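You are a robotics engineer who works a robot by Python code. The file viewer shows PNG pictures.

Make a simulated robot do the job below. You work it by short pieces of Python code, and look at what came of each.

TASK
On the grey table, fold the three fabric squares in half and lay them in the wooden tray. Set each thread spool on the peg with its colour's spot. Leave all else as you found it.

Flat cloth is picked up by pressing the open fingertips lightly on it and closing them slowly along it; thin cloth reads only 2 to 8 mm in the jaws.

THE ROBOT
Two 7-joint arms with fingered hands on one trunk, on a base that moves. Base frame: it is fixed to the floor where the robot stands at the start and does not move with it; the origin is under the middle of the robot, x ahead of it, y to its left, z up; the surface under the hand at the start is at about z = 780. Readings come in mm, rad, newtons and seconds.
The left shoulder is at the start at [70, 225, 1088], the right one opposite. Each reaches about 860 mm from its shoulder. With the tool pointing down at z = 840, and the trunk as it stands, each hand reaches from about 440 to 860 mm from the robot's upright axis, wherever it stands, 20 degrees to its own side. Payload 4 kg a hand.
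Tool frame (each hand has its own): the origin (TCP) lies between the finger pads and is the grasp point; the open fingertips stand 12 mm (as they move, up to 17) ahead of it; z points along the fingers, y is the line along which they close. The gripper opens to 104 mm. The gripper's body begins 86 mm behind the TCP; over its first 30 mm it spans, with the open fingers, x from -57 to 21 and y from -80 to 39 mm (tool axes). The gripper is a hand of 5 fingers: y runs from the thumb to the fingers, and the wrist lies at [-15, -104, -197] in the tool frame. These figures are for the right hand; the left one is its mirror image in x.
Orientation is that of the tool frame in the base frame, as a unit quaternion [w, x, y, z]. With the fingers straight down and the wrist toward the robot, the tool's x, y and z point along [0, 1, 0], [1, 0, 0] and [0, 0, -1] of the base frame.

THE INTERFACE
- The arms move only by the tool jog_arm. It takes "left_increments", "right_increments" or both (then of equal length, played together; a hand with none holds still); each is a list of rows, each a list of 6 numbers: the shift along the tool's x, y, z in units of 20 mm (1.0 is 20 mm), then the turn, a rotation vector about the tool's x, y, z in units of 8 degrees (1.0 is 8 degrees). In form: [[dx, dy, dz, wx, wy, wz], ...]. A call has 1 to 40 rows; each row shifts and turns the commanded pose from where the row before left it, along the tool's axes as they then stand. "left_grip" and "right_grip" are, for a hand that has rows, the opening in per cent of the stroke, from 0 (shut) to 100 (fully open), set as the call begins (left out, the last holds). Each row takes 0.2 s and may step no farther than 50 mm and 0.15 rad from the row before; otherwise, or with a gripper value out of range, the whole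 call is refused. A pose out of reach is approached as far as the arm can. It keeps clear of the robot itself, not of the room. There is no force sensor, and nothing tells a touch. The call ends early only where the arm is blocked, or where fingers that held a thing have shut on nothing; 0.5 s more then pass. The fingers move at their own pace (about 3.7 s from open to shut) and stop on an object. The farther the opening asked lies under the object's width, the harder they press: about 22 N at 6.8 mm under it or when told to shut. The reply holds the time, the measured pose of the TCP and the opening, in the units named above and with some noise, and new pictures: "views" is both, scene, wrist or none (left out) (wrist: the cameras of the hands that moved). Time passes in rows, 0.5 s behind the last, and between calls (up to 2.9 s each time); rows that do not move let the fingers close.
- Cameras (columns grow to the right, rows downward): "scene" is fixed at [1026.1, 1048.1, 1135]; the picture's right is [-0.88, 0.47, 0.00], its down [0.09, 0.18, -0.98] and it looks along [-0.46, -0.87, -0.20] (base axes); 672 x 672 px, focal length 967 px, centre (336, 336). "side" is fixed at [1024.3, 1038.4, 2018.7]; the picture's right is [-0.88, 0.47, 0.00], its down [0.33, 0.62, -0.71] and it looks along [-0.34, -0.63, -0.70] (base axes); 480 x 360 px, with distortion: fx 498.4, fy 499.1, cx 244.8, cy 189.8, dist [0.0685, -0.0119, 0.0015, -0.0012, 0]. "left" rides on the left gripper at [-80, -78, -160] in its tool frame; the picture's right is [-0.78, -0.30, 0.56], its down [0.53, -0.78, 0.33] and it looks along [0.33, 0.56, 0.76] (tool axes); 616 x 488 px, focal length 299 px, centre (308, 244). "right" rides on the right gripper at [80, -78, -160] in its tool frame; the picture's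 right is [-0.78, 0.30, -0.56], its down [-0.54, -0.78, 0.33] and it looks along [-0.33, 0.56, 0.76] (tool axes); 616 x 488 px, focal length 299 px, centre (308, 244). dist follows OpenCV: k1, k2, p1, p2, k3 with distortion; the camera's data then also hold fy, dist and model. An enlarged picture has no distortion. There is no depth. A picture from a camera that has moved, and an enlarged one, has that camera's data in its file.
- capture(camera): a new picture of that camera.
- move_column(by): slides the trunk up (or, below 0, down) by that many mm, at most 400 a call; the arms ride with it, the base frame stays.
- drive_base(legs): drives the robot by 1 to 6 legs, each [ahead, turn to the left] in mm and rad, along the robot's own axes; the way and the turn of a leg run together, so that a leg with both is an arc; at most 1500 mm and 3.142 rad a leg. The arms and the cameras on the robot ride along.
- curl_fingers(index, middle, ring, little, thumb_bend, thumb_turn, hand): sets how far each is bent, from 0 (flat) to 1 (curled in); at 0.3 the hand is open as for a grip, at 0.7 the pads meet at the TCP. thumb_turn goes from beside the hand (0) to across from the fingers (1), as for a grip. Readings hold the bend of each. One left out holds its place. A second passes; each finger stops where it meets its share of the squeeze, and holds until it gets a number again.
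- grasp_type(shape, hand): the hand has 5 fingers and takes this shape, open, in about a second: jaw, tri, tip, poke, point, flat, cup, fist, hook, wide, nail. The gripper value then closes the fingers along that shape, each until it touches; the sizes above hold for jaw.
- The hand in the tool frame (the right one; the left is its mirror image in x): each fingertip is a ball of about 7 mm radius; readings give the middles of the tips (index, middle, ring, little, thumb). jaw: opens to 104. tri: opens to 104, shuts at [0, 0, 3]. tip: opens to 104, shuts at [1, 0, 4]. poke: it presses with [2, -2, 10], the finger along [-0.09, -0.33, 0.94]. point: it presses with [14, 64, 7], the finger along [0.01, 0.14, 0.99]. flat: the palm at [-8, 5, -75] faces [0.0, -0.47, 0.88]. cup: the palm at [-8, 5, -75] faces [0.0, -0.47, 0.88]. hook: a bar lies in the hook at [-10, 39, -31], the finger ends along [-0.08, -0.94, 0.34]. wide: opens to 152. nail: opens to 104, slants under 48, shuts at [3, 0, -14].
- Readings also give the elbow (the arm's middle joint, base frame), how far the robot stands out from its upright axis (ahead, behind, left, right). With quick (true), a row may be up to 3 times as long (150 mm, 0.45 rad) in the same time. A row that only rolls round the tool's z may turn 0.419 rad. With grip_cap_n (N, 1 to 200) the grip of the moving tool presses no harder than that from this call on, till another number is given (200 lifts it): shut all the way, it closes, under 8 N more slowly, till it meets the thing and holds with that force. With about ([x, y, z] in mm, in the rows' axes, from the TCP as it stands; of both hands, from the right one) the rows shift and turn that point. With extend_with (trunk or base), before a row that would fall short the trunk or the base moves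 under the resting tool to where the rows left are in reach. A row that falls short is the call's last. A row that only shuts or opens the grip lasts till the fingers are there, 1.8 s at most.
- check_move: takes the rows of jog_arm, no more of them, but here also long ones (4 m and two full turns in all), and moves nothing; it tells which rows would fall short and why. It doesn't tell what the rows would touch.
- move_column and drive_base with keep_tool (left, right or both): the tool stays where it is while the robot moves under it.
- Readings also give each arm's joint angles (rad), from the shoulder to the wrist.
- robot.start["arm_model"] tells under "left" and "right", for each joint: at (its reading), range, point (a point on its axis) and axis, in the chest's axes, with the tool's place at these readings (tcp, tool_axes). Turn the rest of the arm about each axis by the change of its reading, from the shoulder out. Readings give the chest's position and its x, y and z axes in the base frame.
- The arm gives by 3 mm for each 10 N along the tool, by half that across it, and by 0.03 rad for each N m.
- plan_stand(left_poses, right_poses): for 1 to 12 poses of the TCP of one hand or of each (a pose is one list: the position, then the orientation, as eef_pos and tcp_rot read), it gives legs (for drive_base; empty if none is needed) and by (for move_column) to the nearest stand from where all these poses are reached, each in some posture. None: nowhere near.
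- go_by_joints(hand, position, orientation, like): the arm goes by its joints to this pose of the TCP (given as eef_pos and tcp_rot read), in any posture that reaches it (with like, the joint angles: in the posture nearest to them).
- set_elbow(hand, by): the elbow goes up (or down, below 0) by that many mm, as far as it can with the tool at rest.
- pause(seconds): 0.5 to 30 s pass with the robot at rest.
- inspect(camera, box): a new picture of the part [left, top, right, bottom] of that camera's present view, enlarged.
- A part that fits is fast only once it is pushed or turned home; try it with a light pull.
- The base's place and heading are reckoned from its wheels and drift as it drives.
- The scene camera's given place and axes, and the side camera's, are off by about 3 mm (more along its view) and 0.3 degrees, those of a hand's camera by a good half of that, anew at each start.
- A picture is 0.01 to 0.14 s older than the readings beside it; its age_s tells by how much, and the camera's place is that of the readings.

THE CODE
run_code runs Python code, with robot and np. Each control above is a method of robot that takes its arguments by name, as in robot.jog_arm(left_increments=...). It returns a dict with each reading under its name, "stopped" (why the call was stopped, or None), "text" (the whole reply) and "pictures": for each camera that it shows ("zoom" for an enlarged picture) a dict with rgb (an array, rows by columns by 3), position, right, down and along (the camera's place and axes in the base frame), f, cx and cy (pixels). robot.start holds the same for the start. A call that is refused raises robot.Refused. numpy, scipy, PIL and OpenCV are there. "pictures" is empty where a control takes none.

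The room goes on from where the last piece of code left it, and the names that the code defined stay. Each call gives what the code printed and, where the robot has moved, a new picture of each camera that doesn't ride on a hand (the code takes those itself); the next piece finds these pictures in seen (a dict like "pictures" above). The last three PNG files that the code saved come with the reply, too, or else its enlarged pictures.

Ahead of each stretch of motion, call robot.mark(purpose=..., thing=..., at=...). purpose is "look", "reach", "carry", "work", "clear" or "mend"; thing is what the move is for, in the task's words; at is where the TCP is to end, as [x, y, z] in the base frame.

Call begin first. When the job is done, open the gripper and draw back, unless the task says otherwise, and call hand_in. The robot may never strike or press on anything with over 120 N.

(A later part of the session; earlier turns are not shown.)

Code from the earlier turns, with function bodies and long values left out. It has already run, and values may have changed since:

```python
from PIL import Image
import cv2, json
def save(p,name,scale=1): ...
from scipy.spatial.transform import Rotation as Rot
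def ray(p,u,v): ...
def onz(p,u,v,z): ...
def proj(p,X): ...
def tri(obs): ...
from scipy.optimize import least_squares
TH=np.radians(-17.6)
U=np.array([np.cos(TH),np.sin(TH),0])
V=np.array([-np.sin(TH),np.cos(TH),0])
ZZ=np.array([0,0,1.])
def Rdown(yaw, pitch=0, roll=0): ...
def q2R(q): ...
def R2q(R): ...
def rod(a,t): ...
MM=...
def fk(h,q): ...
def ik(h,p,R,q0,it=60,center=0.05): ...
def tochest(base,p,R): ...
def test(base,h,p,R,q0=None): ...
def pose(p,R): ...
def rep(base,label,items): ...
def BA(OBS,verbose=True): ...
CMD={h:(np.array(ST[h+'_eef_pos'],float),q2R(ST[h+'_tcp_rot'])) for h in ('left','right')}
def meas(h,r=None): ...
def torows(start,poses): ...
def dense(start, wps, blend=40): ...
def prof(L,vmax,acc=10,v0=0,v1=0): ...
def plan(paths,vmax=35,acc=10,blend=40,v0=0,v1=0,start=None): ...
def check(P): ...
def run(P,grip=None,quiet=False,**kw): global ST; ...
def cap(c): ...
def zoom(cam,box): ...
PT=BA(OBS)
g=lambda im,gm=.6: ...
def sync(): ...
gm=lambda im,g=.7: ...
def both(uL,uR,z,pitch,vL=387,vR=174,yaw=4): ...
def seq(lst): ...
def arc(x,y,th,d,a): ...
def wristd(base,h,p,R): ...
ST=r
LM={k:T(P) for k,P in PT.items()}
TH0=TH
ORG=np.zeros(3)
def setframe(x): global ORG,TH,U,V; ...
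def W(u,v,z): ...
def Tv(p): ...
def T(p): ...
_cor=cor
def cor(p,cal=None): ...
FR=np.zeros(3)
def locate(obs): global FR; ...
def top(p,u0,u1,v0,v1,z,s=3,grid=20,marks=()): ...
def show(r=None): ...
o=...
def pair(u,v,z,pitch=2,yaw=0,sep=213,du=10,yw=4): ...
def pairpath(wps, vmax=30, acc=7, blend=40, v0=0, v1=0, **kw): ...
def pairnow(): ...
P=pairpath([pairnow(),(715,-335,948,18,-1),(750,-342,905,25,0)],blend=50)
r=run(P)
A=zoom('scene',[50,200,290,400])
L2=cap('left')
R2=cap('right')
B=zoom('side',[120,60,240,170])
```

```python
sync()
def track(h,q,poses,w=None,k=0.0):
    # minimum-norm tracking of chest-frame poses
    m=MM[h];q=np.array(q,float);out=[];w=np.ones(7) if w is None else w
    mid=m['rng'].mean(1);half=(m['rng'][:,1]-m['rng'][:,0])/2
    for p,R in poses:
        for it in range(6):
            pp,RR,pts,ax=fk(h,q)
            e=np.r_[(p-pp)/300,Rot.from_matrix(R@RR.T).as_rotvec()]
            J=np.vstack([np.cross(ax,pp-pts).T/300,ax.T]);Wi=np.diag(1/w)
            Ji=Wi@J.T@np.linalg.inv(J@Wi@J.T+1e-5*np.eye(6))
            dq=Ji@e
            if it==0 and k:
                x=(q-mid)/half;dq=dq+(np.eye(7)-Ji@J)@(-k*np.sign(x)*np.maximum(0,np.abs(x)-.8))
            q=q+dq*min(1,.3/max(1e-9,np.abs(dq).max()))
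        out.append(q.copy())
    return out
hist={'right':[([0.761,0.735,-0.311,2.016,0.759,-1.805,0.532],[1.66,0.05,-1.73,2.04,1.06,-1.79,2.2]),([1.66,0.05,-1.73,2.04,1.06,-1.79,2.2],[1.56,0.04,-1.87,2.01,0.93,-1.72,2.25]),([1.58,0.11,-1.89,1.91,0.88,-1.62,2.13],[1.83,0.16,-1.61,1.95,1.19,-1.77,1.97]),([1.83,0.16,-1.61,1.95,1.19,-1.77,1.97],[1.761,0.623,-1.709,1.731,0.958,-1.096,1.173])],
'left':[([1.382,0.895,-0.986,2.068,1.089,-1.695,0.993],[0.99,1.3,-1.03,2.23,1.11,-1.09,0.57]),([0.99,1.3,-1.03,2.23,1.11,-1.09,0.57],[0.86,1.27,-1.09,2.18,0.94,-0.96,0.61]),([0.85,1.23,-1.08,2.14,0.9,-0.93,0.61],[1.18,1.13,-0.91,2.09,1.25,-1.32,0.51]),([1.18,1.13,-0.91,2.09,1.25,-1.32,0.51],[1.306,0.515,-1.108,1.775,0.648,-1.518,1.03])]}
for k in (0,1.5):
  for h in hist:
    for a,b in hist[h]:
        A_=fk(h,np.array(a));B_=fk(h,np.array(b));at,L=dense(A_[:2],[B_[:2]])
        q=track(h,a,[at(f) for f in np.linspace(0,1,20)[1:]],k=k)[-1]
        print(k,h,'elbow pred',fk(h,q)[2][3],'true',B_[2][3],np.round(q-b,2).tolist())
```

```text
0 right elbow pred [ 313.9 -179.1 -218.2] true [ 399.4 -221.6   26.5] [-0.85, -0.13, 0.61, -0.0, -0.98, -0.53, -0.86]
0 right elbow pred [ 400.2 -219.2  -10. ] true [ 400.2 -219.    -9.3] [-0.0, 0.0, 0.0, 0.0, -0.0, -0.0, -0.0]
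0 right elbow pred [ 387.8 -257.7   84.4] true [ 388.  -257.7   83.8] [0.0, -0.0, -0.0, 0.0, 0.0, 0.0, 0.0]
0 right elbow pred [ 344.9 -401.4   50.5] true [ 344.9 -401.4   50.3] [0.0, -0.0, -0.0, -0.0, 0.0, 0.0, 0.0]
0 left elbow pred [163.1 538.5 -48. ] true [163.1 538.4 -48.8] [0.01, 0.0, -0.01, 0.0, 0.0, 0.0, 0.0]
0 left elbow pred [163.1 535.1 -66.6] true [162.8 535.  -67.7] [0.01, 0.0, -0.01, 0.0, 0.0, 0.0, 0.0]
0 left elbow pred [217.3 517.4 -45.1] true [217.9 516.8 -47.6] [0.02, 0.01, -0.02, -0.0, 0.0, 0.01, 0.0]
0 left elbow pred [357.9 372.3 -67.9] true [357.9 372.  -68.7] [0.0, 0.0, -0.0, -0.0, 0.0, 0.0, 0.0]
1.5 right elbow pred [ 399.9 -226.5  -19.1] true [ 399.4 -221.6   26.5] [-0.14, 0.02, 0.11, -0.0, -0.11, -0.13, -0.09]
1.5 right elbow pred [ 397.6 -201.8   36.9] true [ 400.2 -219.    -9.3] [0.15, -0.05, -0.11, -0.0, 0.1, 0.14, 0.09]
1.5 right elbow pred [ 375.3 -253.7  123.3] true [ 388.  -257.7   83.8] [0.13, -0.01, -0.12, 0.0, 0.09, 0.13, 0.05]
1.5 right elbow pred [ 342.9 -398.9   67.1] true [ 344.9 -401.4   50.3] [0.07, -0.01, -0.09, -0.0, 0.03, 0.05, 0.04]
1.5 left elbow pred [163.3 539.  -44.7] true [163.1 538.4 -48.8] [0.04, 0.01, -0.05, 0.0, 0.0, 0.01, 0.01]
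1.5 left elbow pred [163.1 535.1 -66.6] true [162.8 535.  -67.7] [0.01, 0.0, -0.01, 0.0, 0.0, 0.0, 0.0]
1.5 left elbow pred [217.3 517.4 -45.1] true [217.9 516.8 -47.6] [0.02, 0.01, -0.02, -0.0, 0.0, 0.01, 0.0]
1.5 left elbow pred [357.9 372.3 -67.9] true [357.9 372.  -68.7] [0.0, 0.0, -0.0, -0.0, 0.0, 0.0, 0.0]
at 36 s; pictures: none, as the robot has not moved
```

```python
def basenow():
    x,y,th=ST['robot x, y, heading'];return (x+3.3*np.cos(th),y+3.3*np.sin(th),th,ST['chest position'][2])
def fromchest(base,p):
    x,y,th,zc=base;return p@Rot.from_euler('z',th).as_matrix().T+np.array([x,y,zc])
def selfmotion(h,q,dz):
    q=np.array(q,float);p,R,pts,_=fk(h,q);z0=pts[3][2]
    for i in range(400):
        pp,RR,pts,ax=fk(h,q);rem=z0+dz-pts[3][2]
        if abs(rem)<2: break
        J=np.vstack([np.cross(ax,pp-pts).T/300,ax.T]);n=np.linalg.svd(J)[2][-1]
        g=(fk(h,q+1e-3*n)[2][3][2]-pts[3][2])/1e-3
        if abs(g)<15: break
        q=track(h,q+n*np.clip(rem/g,-.05,.05),[(p,R)])[-1]
    return q
def predict(h,q,poses,base=None):
    base=base or basenow();m=MM[h]
    cp=[tochest(base,p,R) for p,R in poses]
    qs=np.array(track(h,q,cp));F=[fk(h,x) for x in qs]
    el=T(fromchest(base,np.array([f[2][3] for f in F])))
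    mar=np.minimum(qs-m['rng'][:,0],m['rng'][:,1]-qs)
    err=max(np.linalg.norm(f[0]-c[0]) for f,c in zip(F,cp))
    over=el[el[:,0]>150]
    s=f"el v min {el[:,1].min():.0f} z min {el[:,2].min():.0f} (over table {over[:,2].min() if len(over) else 0:.0f}) margin {mar.min():.2f} j{mar.min(0).argmin()+1} err {err:.0f} end {el[-1].round()}"
    return qs,s
SEG={'to tray':[pairnow(),(715,-335,948,18,-1),(750,-342,905,25,0)],
'lay':[(750,-342,905,25,0),(745,-342,886,27,0),(694,-342,849,32,0),(665,-342,822,35,0)],
'to blue':[(665,-342,822,35,0),(610,-342,835,35,0),(560,-335,880,20,0),(380,-312,870,2,0),(366,-312,792,2,0)],
'lift':[(366,-312,792,2,0),(410,-312,792,2,0),(420,-312,940,2,0),(690,-342,945,20,0),(715,-342,905,25,0)]}
for dcol in (0,100):
  for dz in (100,150,190,-200,-250):
    q=selfmotion('right',ST['right_joint angles'],dz);b=list(basenow());b[3]+=dcol
    print('col',dcol,'dz',dz,q.round(2).tolist())
    for n,w in SEG.items():
        qs,s=predict('right',q,pairpath(w)['right'],tuple(b));q=qs[-1];print('    ',n,s)
for dcol in (0,100):
    q=ST['left_joint angles'];b=list(basenow());b[3]+=dcol
    for n,w in SEG.items():
        qs,s=predict('left',q,pairpath(w)['left'],tuple(b));q=qs[-1];print('left',dcol,n,s)
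```

```text
col 0 dz 100 [2.14, 0.49, -2.23, 1.73, 1.12, -0.78, 1.4]
     to tray el v min -479 z min 1102 (over table 1102) margin 0.28 j3 err 0 end [ 274. -473. 1102.]
     lay el v min -481 z min 1101 (over table 1101) margin -0.14 j3 err 0 end [ 257. -481. 1147.]
     to blue el v min -498 z min 1149 (over table 1149) margin -0.78 j3 err 0 end [ 168. -471. 1280.]
     lift el v min -474 z min 1164 (over table 1164) margin -0.76 j3 err 0 end [ 259. -474. 1164.]
col 0 dz 150 [2.31, 0.33, -2.5, 1.73, 1.18, -0.56, 1.56]
     to tray el v min -473 z min 1111 (over table 1111) margin -0.07 j3 err 0 end [ 276. -470. 1111.]
     lay el v min -484 z min 1109 (over table 1109) margin -0.11 j3 err 0 end [ 255. -484. 1144.]
     to blue el v min -501 z min 1146 (over table 1146) margin -0.78 j3 err 0 end [ 165. -474. 1279.]
     lift el v min -474 z min 1164 (over table 1164) margin -0.76 j3 err 0 end [ 259. -474. 1164.]
col 0 dz 190 [2.44, 0.08, -2.79, 1.73, 1.16, -0.29, 1.84]
     to tray el v min -418 z min 1174 (over table 1174) margin -0.43 j3 err 0 end [ 305. -418. 1174.]
     lay el v min -526 z min 989 (over table 989) margin -0.15 j3 err 0 end [ 173. -526.  989.]
     to blue el v min -567 z min 989 (over table 989) margin 0.25 j4 err 0 end [ -10. -563. 1074.]
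     lift el v min -567 z min 1070 (over table 1070) margin 0.28 j4 err 0 end [ 236. -505. 1070.]
col 0 dz -200 [1.03, 0.35, -0.68, 1.73, 0.47, -1.59, 0.61]
     to tray el v min -445 z min 935 (over table 935) margin 0.42 j6 err 0 end [ 283. -426.  957.]
     lay el v min -451 z min 865 (over table 865) margin 0.77 j2 err 0 end [ 169. -451.  865.]
     to blue el v min -535 z min 860 (over table 862) margin 0.25 j4 err 0 end [ -35. -522.  934.]
     lift el v min -535 z min 916 (over table 934) margin 0.28 j4 err 0 end [ 253. -444.  934.]
col 0 dz -250 [0.87, 0.07, -0.35, 1.73, 0.17, -1.7, 0.28]
     to tray el v min -389 z min 885 (over table 885) margin 0.31 j6 err 0 end [ 301. -382.  936.]
     lay el v min -381 z min 825 (over table 825) margin 0.59 j2 err 0 end [ 196. -376.  825.]
     to blue el v min -439 z min 800 (over table 811) margin 0.25 j4 err 0 end [  14. -405.  800.]
     lift el v min -457 z min 800 (over table 871) margin 0.10 j6 err 0 end [ 273. -397.  908.]
col 100 dz 100 [2.14, 0.49, -2.23, 1.73, 1.12, -0.78, 1.4]
     to tray el v min -466 z min 1190 (over table 1190) margin -0.10 j3 err 0 end [ 310. -432. 1190.]
     lay el v min -490 z min 1013 (over table 1013) margin 0.10 j3 err 0 end [ 176. -488. 1013.]
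     to blue el v min -560 z min 1005 (over table 1009) margin 0.36 j4 err 0 end [   0. -556. 1108.]
     lift el v min -562 z min 1050 (over table 1050) margin 0.40 j4 err 0 end [ 233. -473. 1050.]
col 100 dz 150 [2.31, 0.33, -2.5, 1.73, 1.18, -0.56, 1.56]
     to tray el v min -445 z min 1177 (over table 1177) margin -0.06 j3 err 0 end [ 302. -442. 1177.]
     lay el v min -494 z min 1020 (over table 1020) margin 0.27 j3 err 0 end [ 178. -491. 1020.]
     to blue el v min -566 z min 1019 (over table 1019) margin 0.36 j4 err 0 end [  23. -564. 1142.]
     lift el v min -567 z min 1123 (over table 1123) margin 0.40 j4 err 0 end [ 245. -492. 1123.]
col 100 dz 190 [2.44, 0.08, -2.79, 1.73, 1.16, -0.29, 1.84]
     to tray el v min -448 z min 1172 (over table 1172) margin -0.10 j3 err 0 end [ 299. -446. 1172.]
     lay el v min -495 z min 1023 (over table 1023) margin 0.34 j3 err 0 end [ 179. -492. 1023.]
     to blue el v min -568 z min 1023 (over table 1023) margin 0.36 j4 err 0 end [  39. -567. 1162.]
     lift el v min -567 z min 1162 (over table 1167) margin 0.35 j3 err 0 end [ 260. -486. 1167.]
col 100 dz -200 [1.03, 0.35, -0.68, 1.73, 0.47, -1.59, 0.61]
     to tray el v min -446 z min 987 (over table 987) margin 0.62 j6 err 0 end [ 273. -418. 1030.]
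     lay el v min -441 z min 954 (over table 954) margin 0.76 j2 err 0 end [ 166. -441.  954.]
     to blue el v min -513 z min 943 (over table 950) margin 0.36 j4 err 0 end [ -44. -496.  998.]
     lift el v min -519 z min 982 (over table 991) margin 0.40 j4 err 0 end [ 240. -425.  996.]
col 100 dz -250 [0.87, 0.07, -0.35, 1.73, 0.17, -1.7, 0.28]
     to tray el v min -389 z min 935 (over table 935) margin 0.52 j2 err 0 end [ 285. -379. 1008.]
     lay el v min -379 z min 916 (over table 916) margin 0.61 j2 err 0 end [ 179. -376.  916.]
     to blue el v min -424 z min 900 (over table 904) margin 0.36 j4 err 0 end [ -35. -396.  904.]
     lift el v min -445 z min 900 (over table 940) margin 0.40 j4 err 0 end [ 252. -388.  976.]
left 0 to tray el v min 90 z min 1010 (over table 1010) margin 0.44 j2 err 0 end [ 485.   90. 1010.]
left 0 lay el v min 90 z min 947 (over table 947) margin 0.45 j2 err 0 end [467. 103. 947.]
left 0 to blue el v min 47 z min 872 (over table 872) margin -0.31 j6 err 0 end [400.  65. 872.]
left 0 lift el v min 40 z min 873 (over table 873) margin -0.35 j6 err 0 end [479.  93. 986.]
left 100 to tray el v min 84 z min 1058 (over table 1058) margin 0.41 j2 err 0 end [ 466.   84. 1058.]
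left 100 lay el v min 85 z min 995 (over table 995) margin 0.41 j2 err 0 end [433.  94. 995.]
left 100 to blue el v min 85 z min 925 (over table 925) margin -0.10 j6 err 0 end [364. 100. 925.]
left 100 lift el v min 75 z min 925 (over table 925) margin -0.17 j6 err 0 end [ 457.   93. 1034.]
at 36 s; pictures: none, as the robot has not moved
```

```python
tg=pair(712,-178,950,15,-8)
P=plan({h:[tg[h]] for h in tg},vmax=20,acc=6)
qs,s=predict('right',ST['right_joint angles'],P['right']);print(s,[T(fromchest(basenow(),fk('right',q)[2][3]))[1].round() for q in qs])
print(predict('left',ST['left_joint angles'],P['left'])[1])
ev=[T(fromchest(basenow(),fk('right',q)[2][3]))[1] for q in [np.array(ST['right_joint angles'])]+list(qs)]
if np.all(np.diff(ev)>-.3) and ev[-1]>ev[0]+20:
    robot.mark(purpose='mend',thing='red fabric square',at=tg['right'][0].tolist())
    r=run(P);print(r['chest axes'])
```

```text
el v min -485 z min 1124 (over table 1124) margin 0.77 j4 err 0 end [ 288. -456. 1124.] [np.float64(-485.0), np.float64(-483.0), np.float64(-478.0), np.float64(-472.0), np.float64(-466.0), np.float64(-460.0), np.float64(-457.0), np.float64(-456.0)]
el v min 253 z min 1014 (over table 1014) margin 0.48 j6 err 0 end [ 496.  258. 1015.]
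left uvz [723.7 -75.3 948. ] err [ 1.8 -3.5 -2. ] rot err [ 0.1 -0.  -0.1] gap 2.2 elbow [ 494.7  253.5 1013. ] q [1.3, 0.53, -1.11, 1.67, 0.56, -1.46, 1.04]
right uvz [ 704.1 -287.7  946.7] err [ 2.  -3.5 -3.3] rot err [0.1 0.  0.2] gap 0.0 elbow [ 285.8 -453.8 1122. ] q [1.71, 0.48, -1.7, 1.41, 1.01, -0.88, 0.95]
t 37.7 stopped None base [39.7, -13.4, -0.619] chest [41.3, -12.8, 1082.0]
[[0.8158, -0.5783, -0.0003], [0.5783, 0.8158, 0.0003], [0.0001, -0.0004, 1.0]]
at 38 s; pictures: scene, side
```

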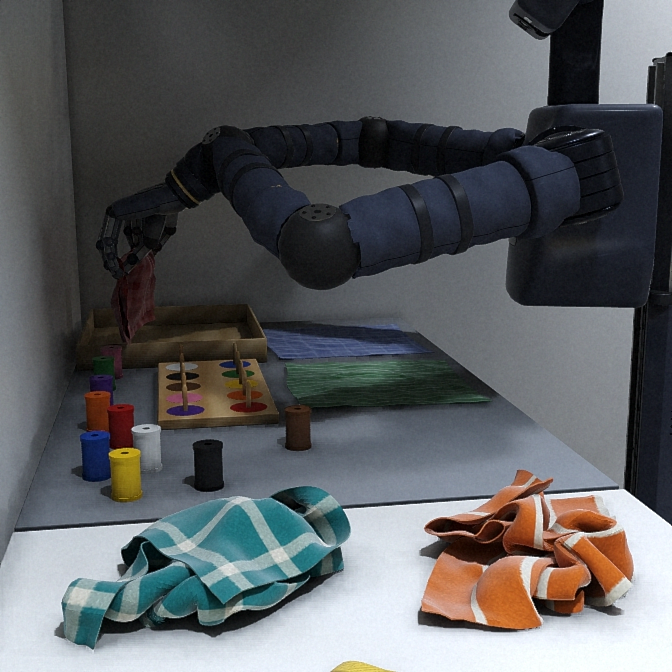

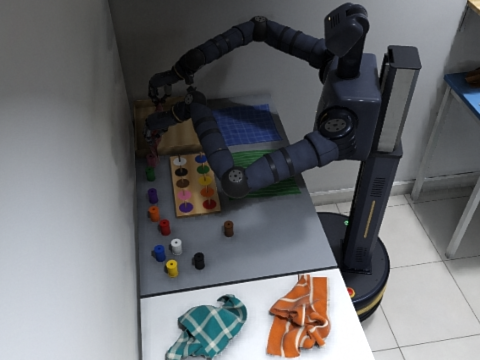

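```python
sync()
SEG['to tray']=[pairnow(),(730,-335,948,20,-1),(750,-342,905,25,0)]
for dcol in (70,100):
  for dz in (-170,-185,-200):
    q=selfmotion('right',ST['right_joint angles'],dz);b=list(basenow());b[3]+=dcol
    print('col',dcol,'dz',dz,q.round(2).tolist())
    for n,w in SEG.items():
        qs,s=predict('right',q,pairpath(w)['right'],tuple(b));q=qs[-1];print('    ',n,s)
```

```text
col 70 dz -170 [1.11, 0.25, -0.68, 1.41, 0.49, -1.33, 0.43]
     to tray el v min -434 z min 987 (over table 987) margin 0.67 j2 err 0 end [ 275. -422. 1005.]
     lay el v min -444 z min 925 (over table 925) margin 0.77 j2 err 0 end [ 164. -444.  925.]
     to blue el v min -522 z min 917 (over table 921) margin 0.32 j4 err 0 end [ -42. -507.  982.]
     lift el v min -526 z min 964 (over table 974) margin 0.37 j4 err 0 end [ 243. -432.  975.]
col 70 dz -185 [1.06, 0.18, -0.57, 1.41, 0.41, -1.36, 0.35]
     to tray el v min -419 z min 971 (over table 971) margin 0.60 j2 err 0 end [ 278. -409.  996.]
     lay el v min -424 z min 910 (over table 910) margin 0.72 j2 err 0 end [ 167. -424.  910.]
     to blue el v min -497 z min 900 (over table 906) margin 0.32 j4 err 0 end [ -44. -475.  940.]
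     lift el v min -506 z min 930 (over table 958) margin 0.37 j4 err 0 end [ 246. -421.  968.]
col 70 dz -200 [1.01, 0.1, -0.44, 1.41, 0.31, -1.4, 0.25]
     to tray el v min -401 z min 956 (over table 956) margin 0.52 j2 err 0 end [ 283. -394.  988.]
     lay el v min -399 z min 895 (over table 895) margin 0.66 j2 err 0 end [ 174. -399.  895.]
     to blue el v min -462 z min 883 (over table 891) margin 0.32 j4 err 0 end [ -37. -435.  900.]
     lift el v min -478 z min 895 (over table 937) margin 0.37 j4 err 0 end [ 252. -406.  959.]
col 100 dz -170 [1.11, 0.25, -0.68, 1.41, 0.49, -1.33, 0.43]
     to tray el v min -433 z min 1004 (over table 1004) margin 0.67 j2 err 0 end [ 274. -418. 1029.]
     lay el v min -440 z min 952 (over table 952) margin 0.75 j2 err 0 end [ 166. -440.  952.]
     to blue el v min -512 z min 941 (over table 948) margin 0.36 j4 err 0 end [ -45. -495.  995.]
     lift el v min -518 z min 979 (over table 990) margin 0.40 j4 err 0 end [ 240. -425.  995.]
col 100 dz -185 [1.06, 0.18, -0.57, 1.41, 0.41, -1.36, 0.35]
     to tray el v min -418 z min 988 (over table 988) margin 0.61 j2 err 0 end [ 276. -406. 1020.]
     lay el v min -421 z min 937 (over table 937) margin 0.71 j2 err 0 end [ 168. -421.  937.]
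     to blue el v min -488 z min 926 (over table 933) margin 0.36 j4 err 0 end [ -48. -467.  963.]
     lift el v min -499 z min 953 (over table 975) margin 0.40 j4 err 0 end [ 243. -415.  988.]
col 100 dz -200 [1.01, 0.1, -0.44, 1.41, 0.31, -1.4, 0.25]
     to tray el v min -399 z min 974 (over table 974) margin 0.52 j2 err 0 end [ 281. -392. 1012.]
     lay el v min -397 z min 923 (over table 923) margin 0.65 j2 err 0 end [ 173. -397.  923.]
     to blue el v min -455 z min 910 (over table 918) margin 0.36 j4 err 0 end [ -44. -430.  928.]
     lift el v min -472 z min 922 (over table 958) margin 0.40 j4 err 0 end [ 248. -401.  981.]
at 38 s; pictures: none, as the robot has not moved
```

```python
r=robot.set_elbow(hand='right',by=-210);ST=r;show()
r=robot.move_column(by=100,keep_tool='both');ST=r;show();sync()
SEG['to tray']=[pairnow(),(730,-335,948,20,-1),(750,-342,905,25,0)]
for h in ('right','left'):
    q=ST[h+'_joint angles']
    for n,w in SEG.items():
        qs,s=predict(h,q,pairpath(w)[h]);q=qs[-1];print(h,n,s)
```

```text
left uvz [723.6 -75.2 947.8] err [-0.1  0.2 -0.2] rot err [0. 0. 0.] gap 2.2 elbow [ 494.4  254.5 1015. ] q [1.31, 0.53, -1.12, 1.67, 0.56, -1.46, 1.04]
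right uvz [ 704.1 -287.8  946.6] err [-0.1 -0.1 -0.1] rot err [ 0.1  0.1 -0.1] gap 0.0 elbow [ 312.7 -322.2  915. ] q [0.98, 0.03, -0.34, 1.41, 0.24, -1.42, 0.17]
t 40.7 stopped None base [39.7, -13.4, -0.619] chest [41.4, -12.7, 1082.7]
left uvz [723.6 -75.2 947.6] err [-0.1  0.2 -0.4] rot err [0. 0. 0.] gap 2.2 elbow [ 479.3  262.2 1069. ] q [1.14, 0.55, -1.2, 1.64, 0.4, -1.31, 1.14]
right uvz [ 704.5 -287.3  945.9] err [ 0.4  0.4 -0.8] rot err [ 0.   0.1 -0.1] gap 0.0 elbow [ 277.3 -316.8  967. ] q [0.8, 0.04, -0.37, 1.38, 0.19, -1.22, 0.17]
t 42.8 stopped None base [39.7, -13.4, -0.619] chest [41.4, -12.5, 1183.4]
right to tray el v min -385 z min 966 (over table 966) margin 0.45 j2 err 0 end [ 285. -380. 1009.]
right lay el v min -380 z min 917 (over table 917) margin 0.61 j2 err 0 end [ 179. -377.  917.]
right to blue el v min -425 z min 900 (over table 911) margin 0.36 j4 err 0 end [ -36. -397.  905.]
right lift el v min -447 z min 901 (over table 941) margin 0.40 j4 err 0 end [ 252. -388.  977.]
left to tray el v min 84 z min 1057 (over table 1057) margin 0.41 j2 err 0 end [ 465.   84. 1057.]
left lay el v min 84 z min 994 (over table 994) margin 0.41 j2 err 0 end [432.  94. 994.]
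left to blue el v min 85 z min 923 (over table 923) margin -0.10 j6 err 0 end [362. 101. 923.]
left lift el v min 75 z min 924 (over table 924) margin -0.17 j6 err 0 end [ 456.   93. 1033.]
at 43 s; pictures: scene, side
```

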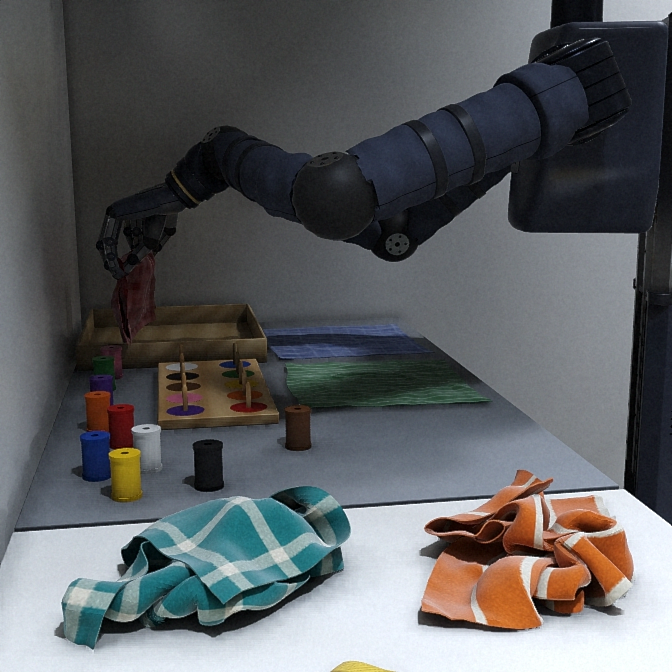

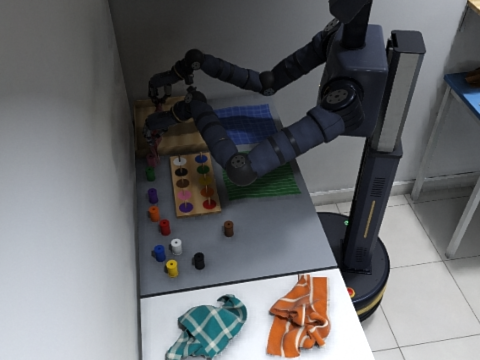

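```python
robot.mark(purpose='carry',thing='red fabric square',at=W(660,-236,822).tolist())
P=pairpath([pairnow(),(735,-335,945,20,-1),(750,-340,905,25,0)],blend=35,vmax=25,acc=6,yw=3)
r=run(P)
A=zoom('scene',[50,220,250,400]);save(A,'a.png',2)
L2=cap('left');R2=cap('right');Image.fromarray(np.hstack([gm(L2['rgb']),gm(R2['rgb'])])).resize((1848,732),Image.LANCZOS).save('b.png')
B=zoom('side',[120,60,240,170]);save(B,'c.png',2)
```

```text
left uvz [ 745.8 -233.5  905. ] err [0.8 0.  0. ] rot err [0.  0.2 0.3] gap 2.2 elbow [ 461.1   80.9 1058. ] q [1.17, -0.01, -1.34, 1.0, 0.04, -1.25, 1.43]
right uvz [ 754.3 -447.2  905. ] err [-0.7 -0.7  0. ] rot err [-0.  -0.1 -0.1] gap 0.0 elbow [ 276.9 -393.6 1014. ] q [0.96, 0.27, -0.38, 0.83, 0.85, -0.68, -0.44]
t 45.7 stopped None base [39.7, -13.4, -0.619] chest [41.5, -12.7, 1183.1]
at 46 s; pictures: scene, side, a.png, b.png, c.png
```

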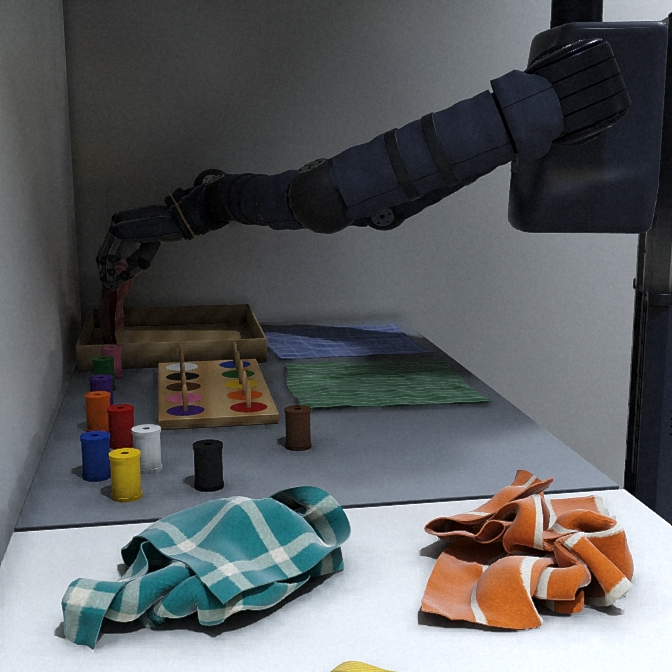

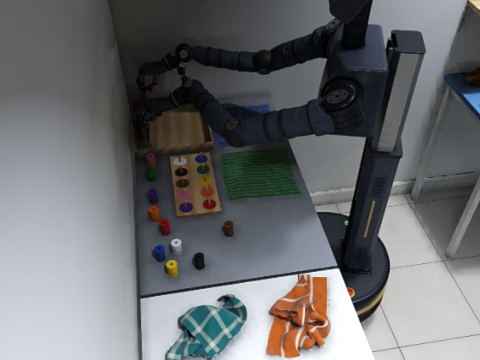

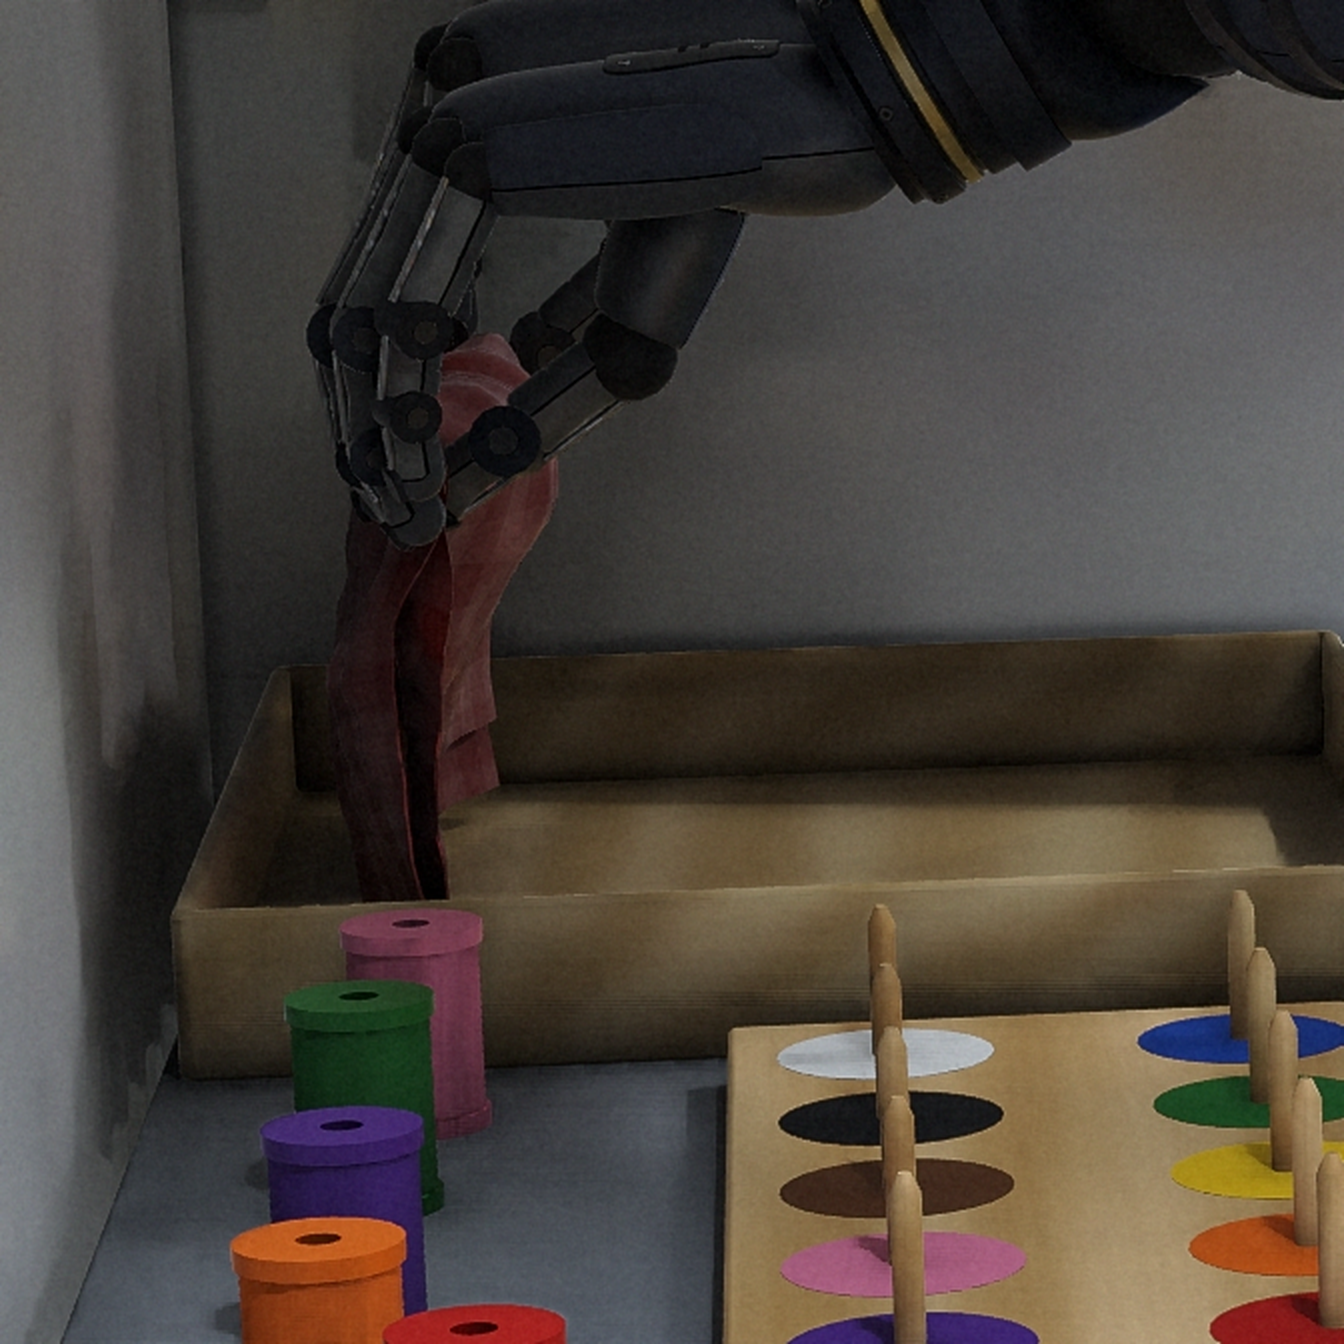

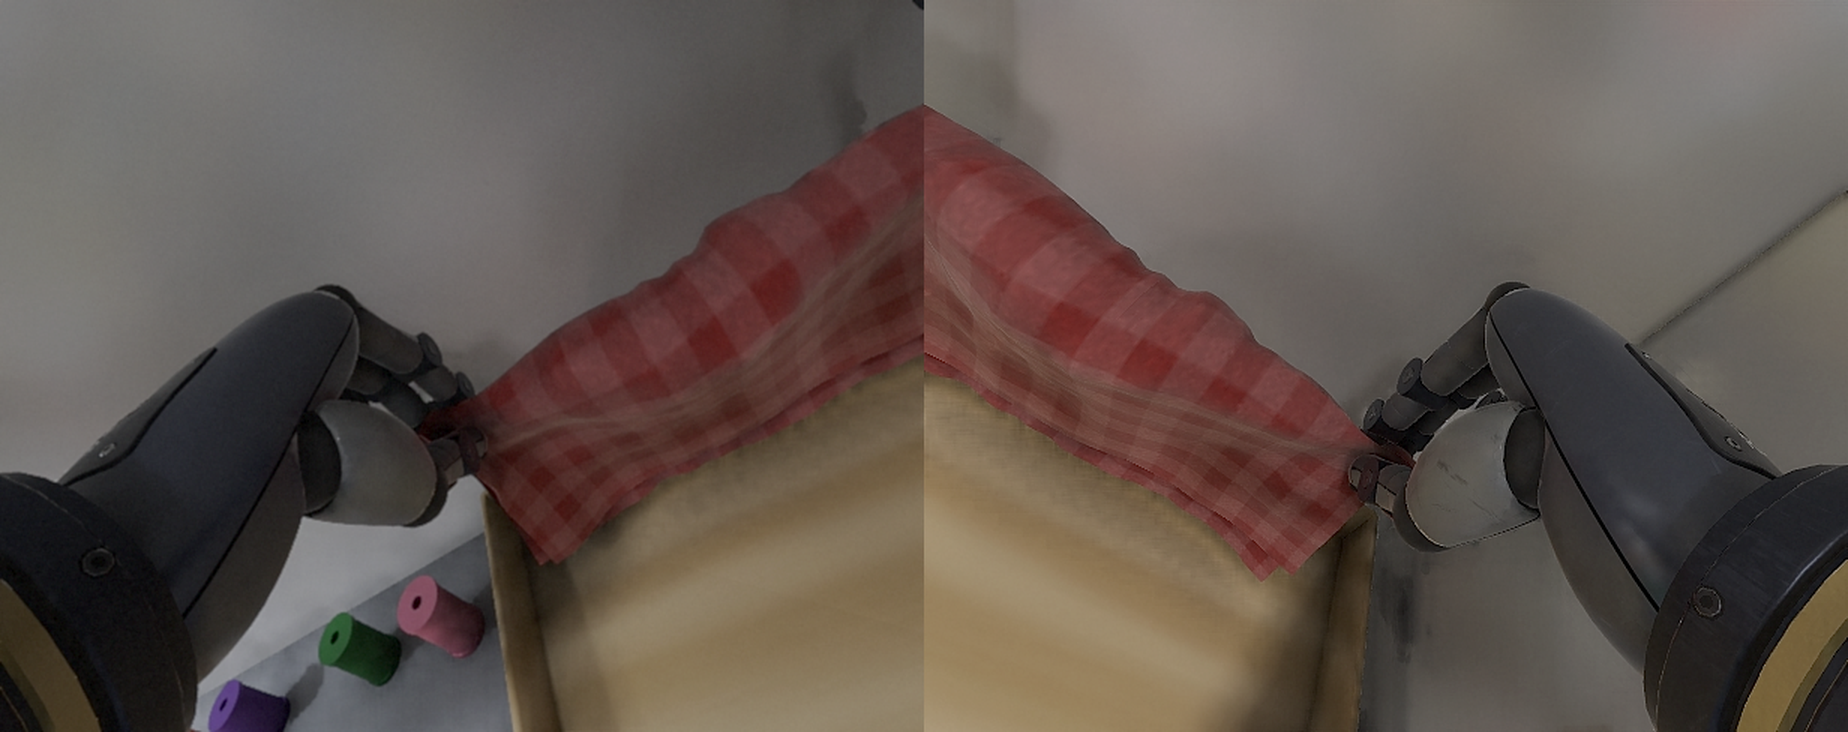

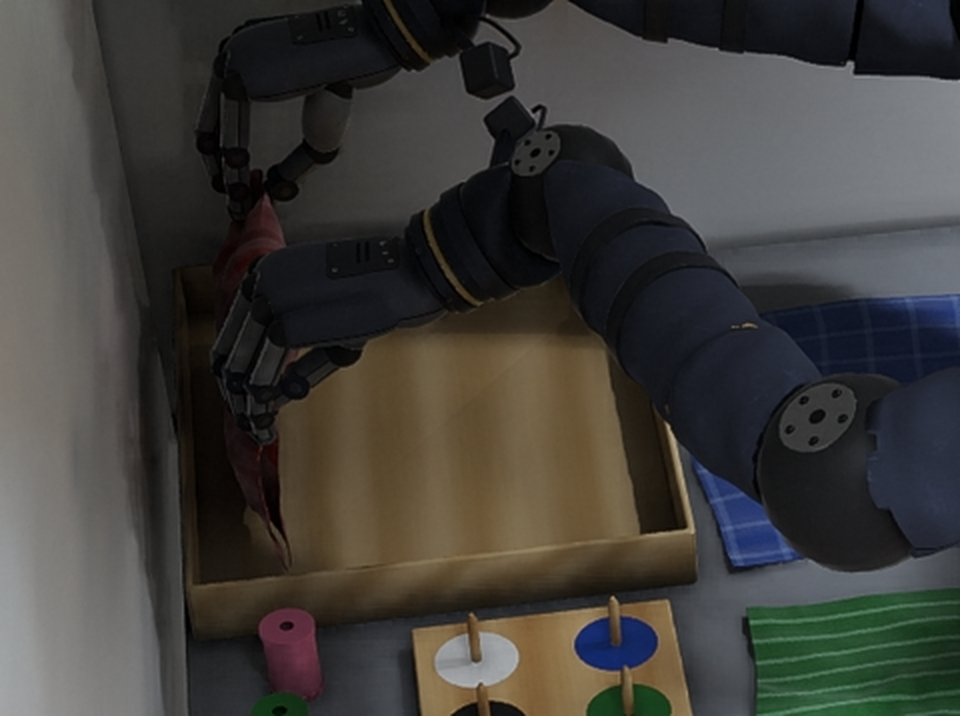

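```python
P=pairpath([pairnow(),(738,-341,889,26,0),(700,-342,864,30,0),(657,-342,824,35,0)],blend=25,vmax=14,acc=4,yw=3,sep=211)
for h in P: print(h,predict(h,ST[h+'_joint angles'],P[h])[1])
r=run(P)
def look(box1=[50,240,290,400],box2=[120,60,240,170]):
    global A,B,L2,R2
    A=zoom('scene',box1);Image.fromarray(gm(A['rgb'])).resize((1344,1344),Image.LANCZOS).crop((0,200,1344,1150)).save('a.png')
    L2=cap('left');R2=cap('right');Image.fromarray(np.hstack([gm(L2['rgb']),gm(R2['rgb'])])).resize((1848,732),Image.LANCZOS).save('b.png')
    B=zoom('side',box2);Image.fromarray(gm(B['rgb'])).resize((960,716),Image.LANCZOS).save('c.png')
look()
```

```text
left el v min 82 z min 993 (over table 993) margin 0.40 j2 err 0 end [430.  91. 993.]
right el v min -408 z min 926 (over table 926) margin 0.67 j2 err 0 end [ 161. -408.  926.]
left uvz [ 652.3 -236.8  823.8] err [ 0.3 -0.3 -0.2] rot err [0.2 0.3 0.2] gap 2.2 elbow [427.7  90.  994. ] q [0.96, -0.01, -1.52, 1.18, -0.29, -1.44, 1.72]
right uvz [ 661.3 -447.5  824.5] err [-0.7  0.   0.5] rot err [ 0.2 -0.1  0. ] gap 0.0 elbow [ 160.1 -406.1  926. ] q [0.51, 0.42, -0.31, 1.22, 1.07, -0.44, -0.59]
t 49.2 stopped None base [39.7, -13.4, -0.619] chest [41.4, -12.8, 1182.5]
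at 49 s; pictures: scene, side, a.png, b.png, c.png
```

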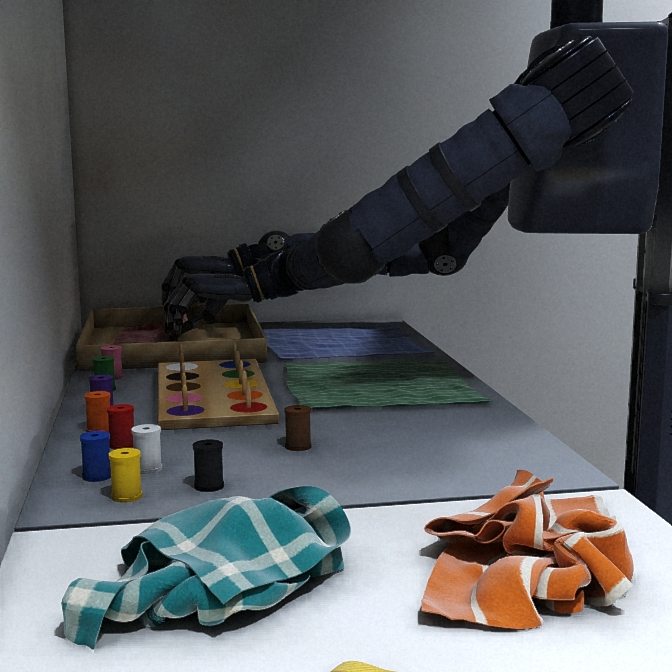

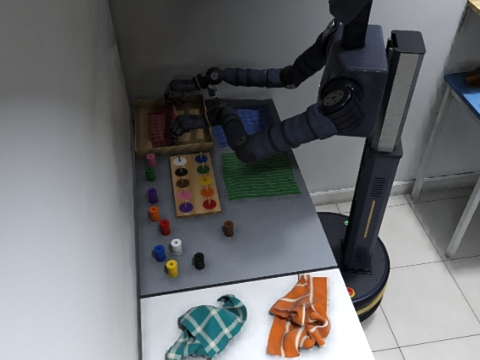

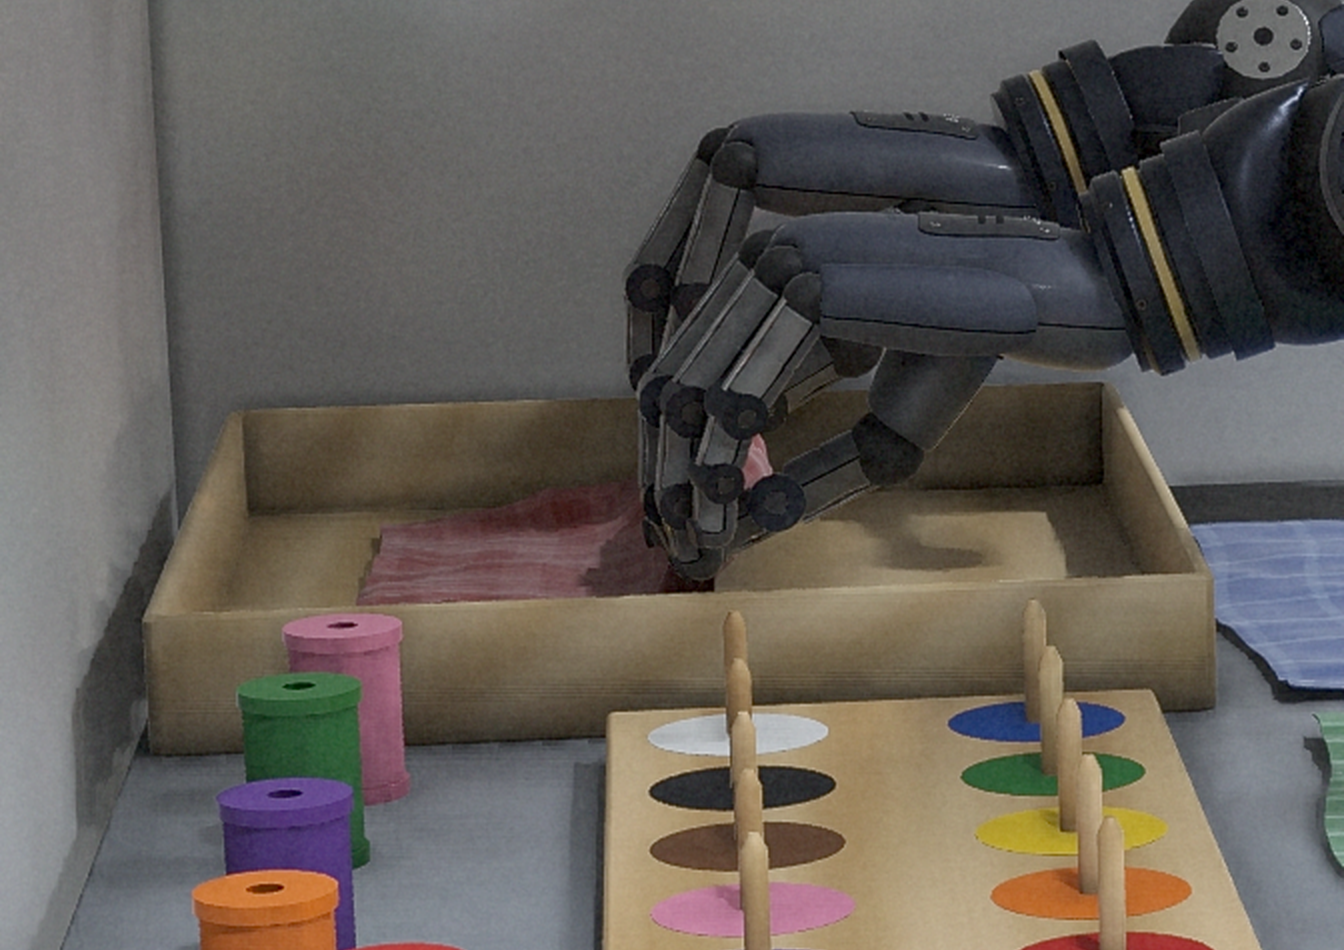

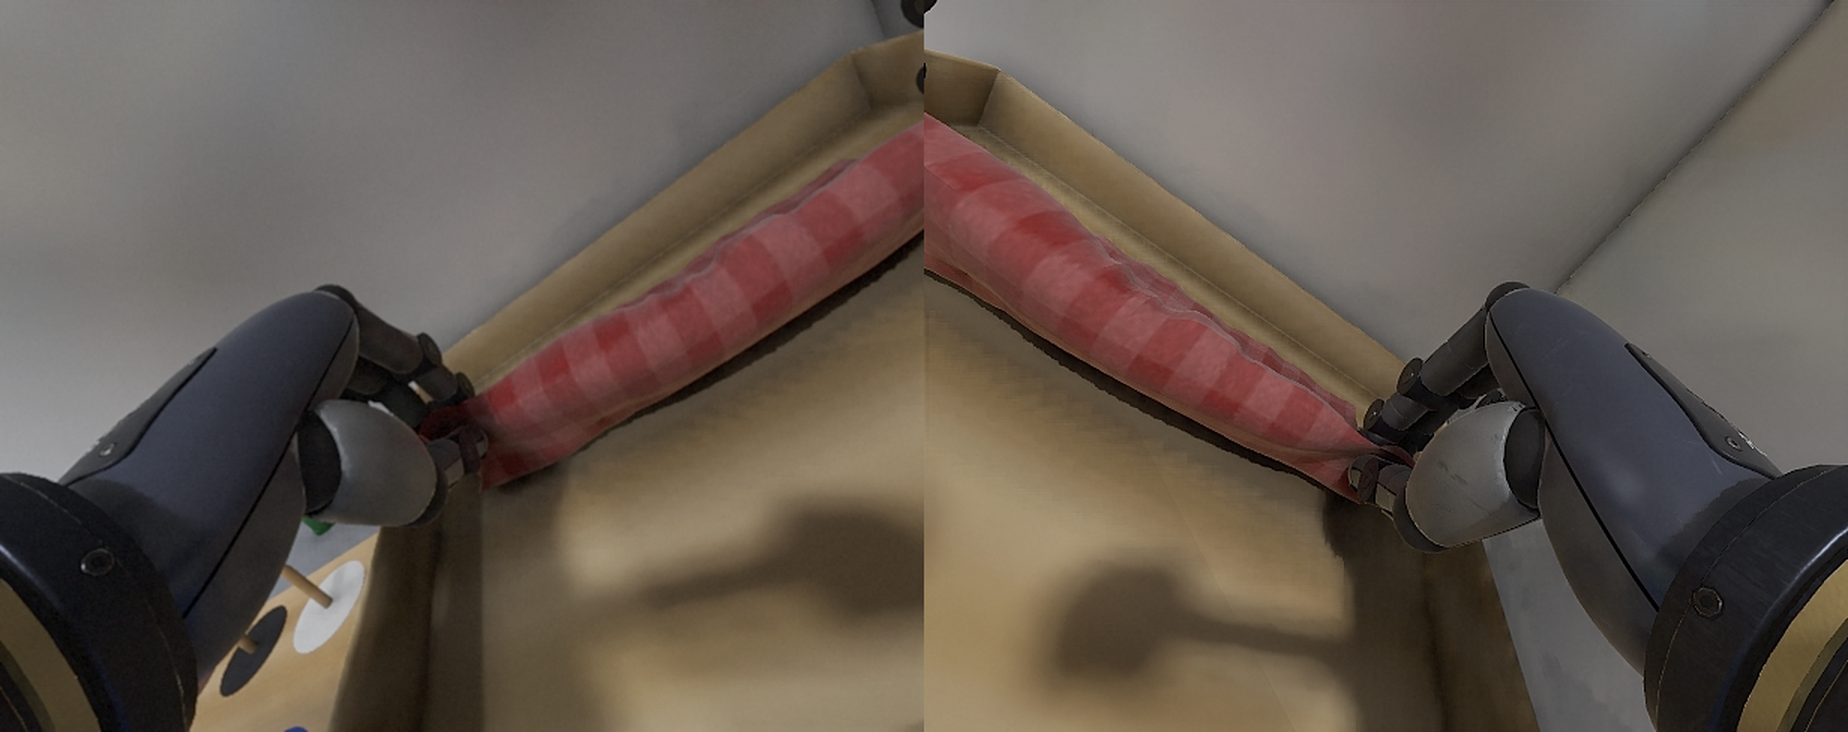

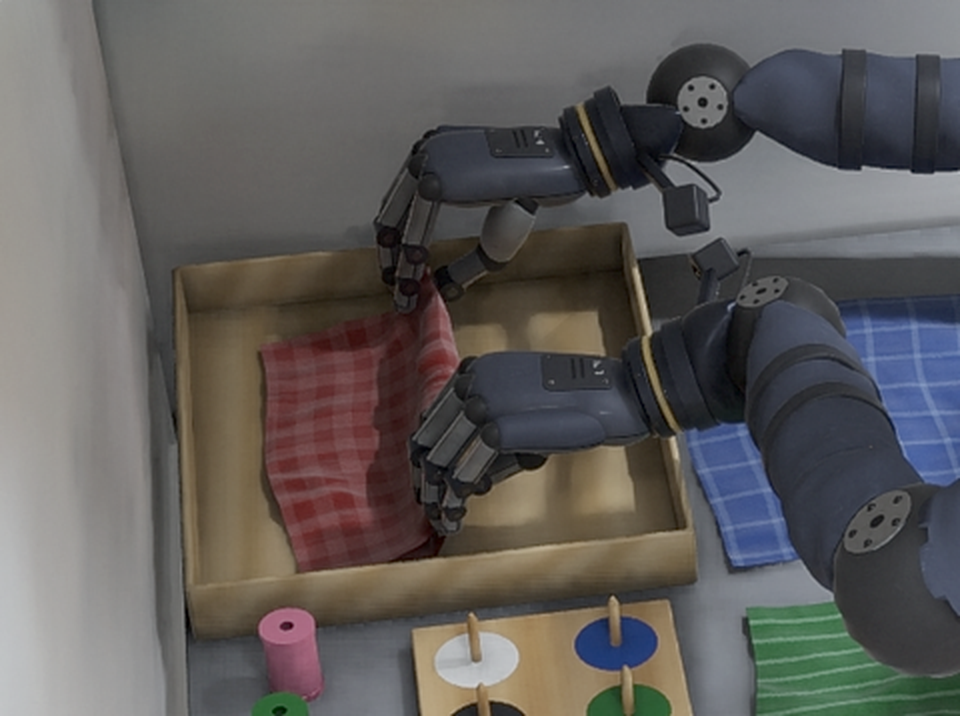

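```python
robot.mark(purpose='clear',thing='red fabric square',at=W(570,-236,875).tolist())
P=pairpath([pairnow(),(603,-342,825,35,0),(565,-338,880,25,0)],blend=15,vmax=11,acc=3,yw=3,sep=211)
for h in P: print(h,len(P[h]),predict(h,ST[h+'_joint angles'],P[h])[1])
r=run(P,grip={'left':30,'right':30})
look()
```

```text
left 15 el v min 91 z min 981 (over table 981) margin 0.24 j6 err 0 end [433.  98. 994.]
right 15 el v min -431 z min 911 (over table 923) margin 0.81 j4 err 0 end [  99. -431.  921.]
left uvz [ 560.2 -233.   880.1] err [ 0.2 -0.5  0.1] rot err [ 0.3 -0.1  0.1] gap 31.5 elbow [431.8  96.6 997. ] q [0.96, 0.01, -1.44, 1.56, -0.13, -1.76, 1.56]
right uvz [ 569.6 -444.4  880.2] err [-0.4 -0.9  0.2] rot err [-0.1 -0.  -0.3] gap 30.3 elbow [  97.6 -430.5  923. ] q [0.34, 0.55, -0.16, 1.7, 0.77, -0.85, -0.17]
t 52.4 stopped None base [39.7, -13.4, -0.619] chest [41.4, -12.7, 1183.1]
at 52 s; pictures: scene, side, a.png, b.png, c.png
```

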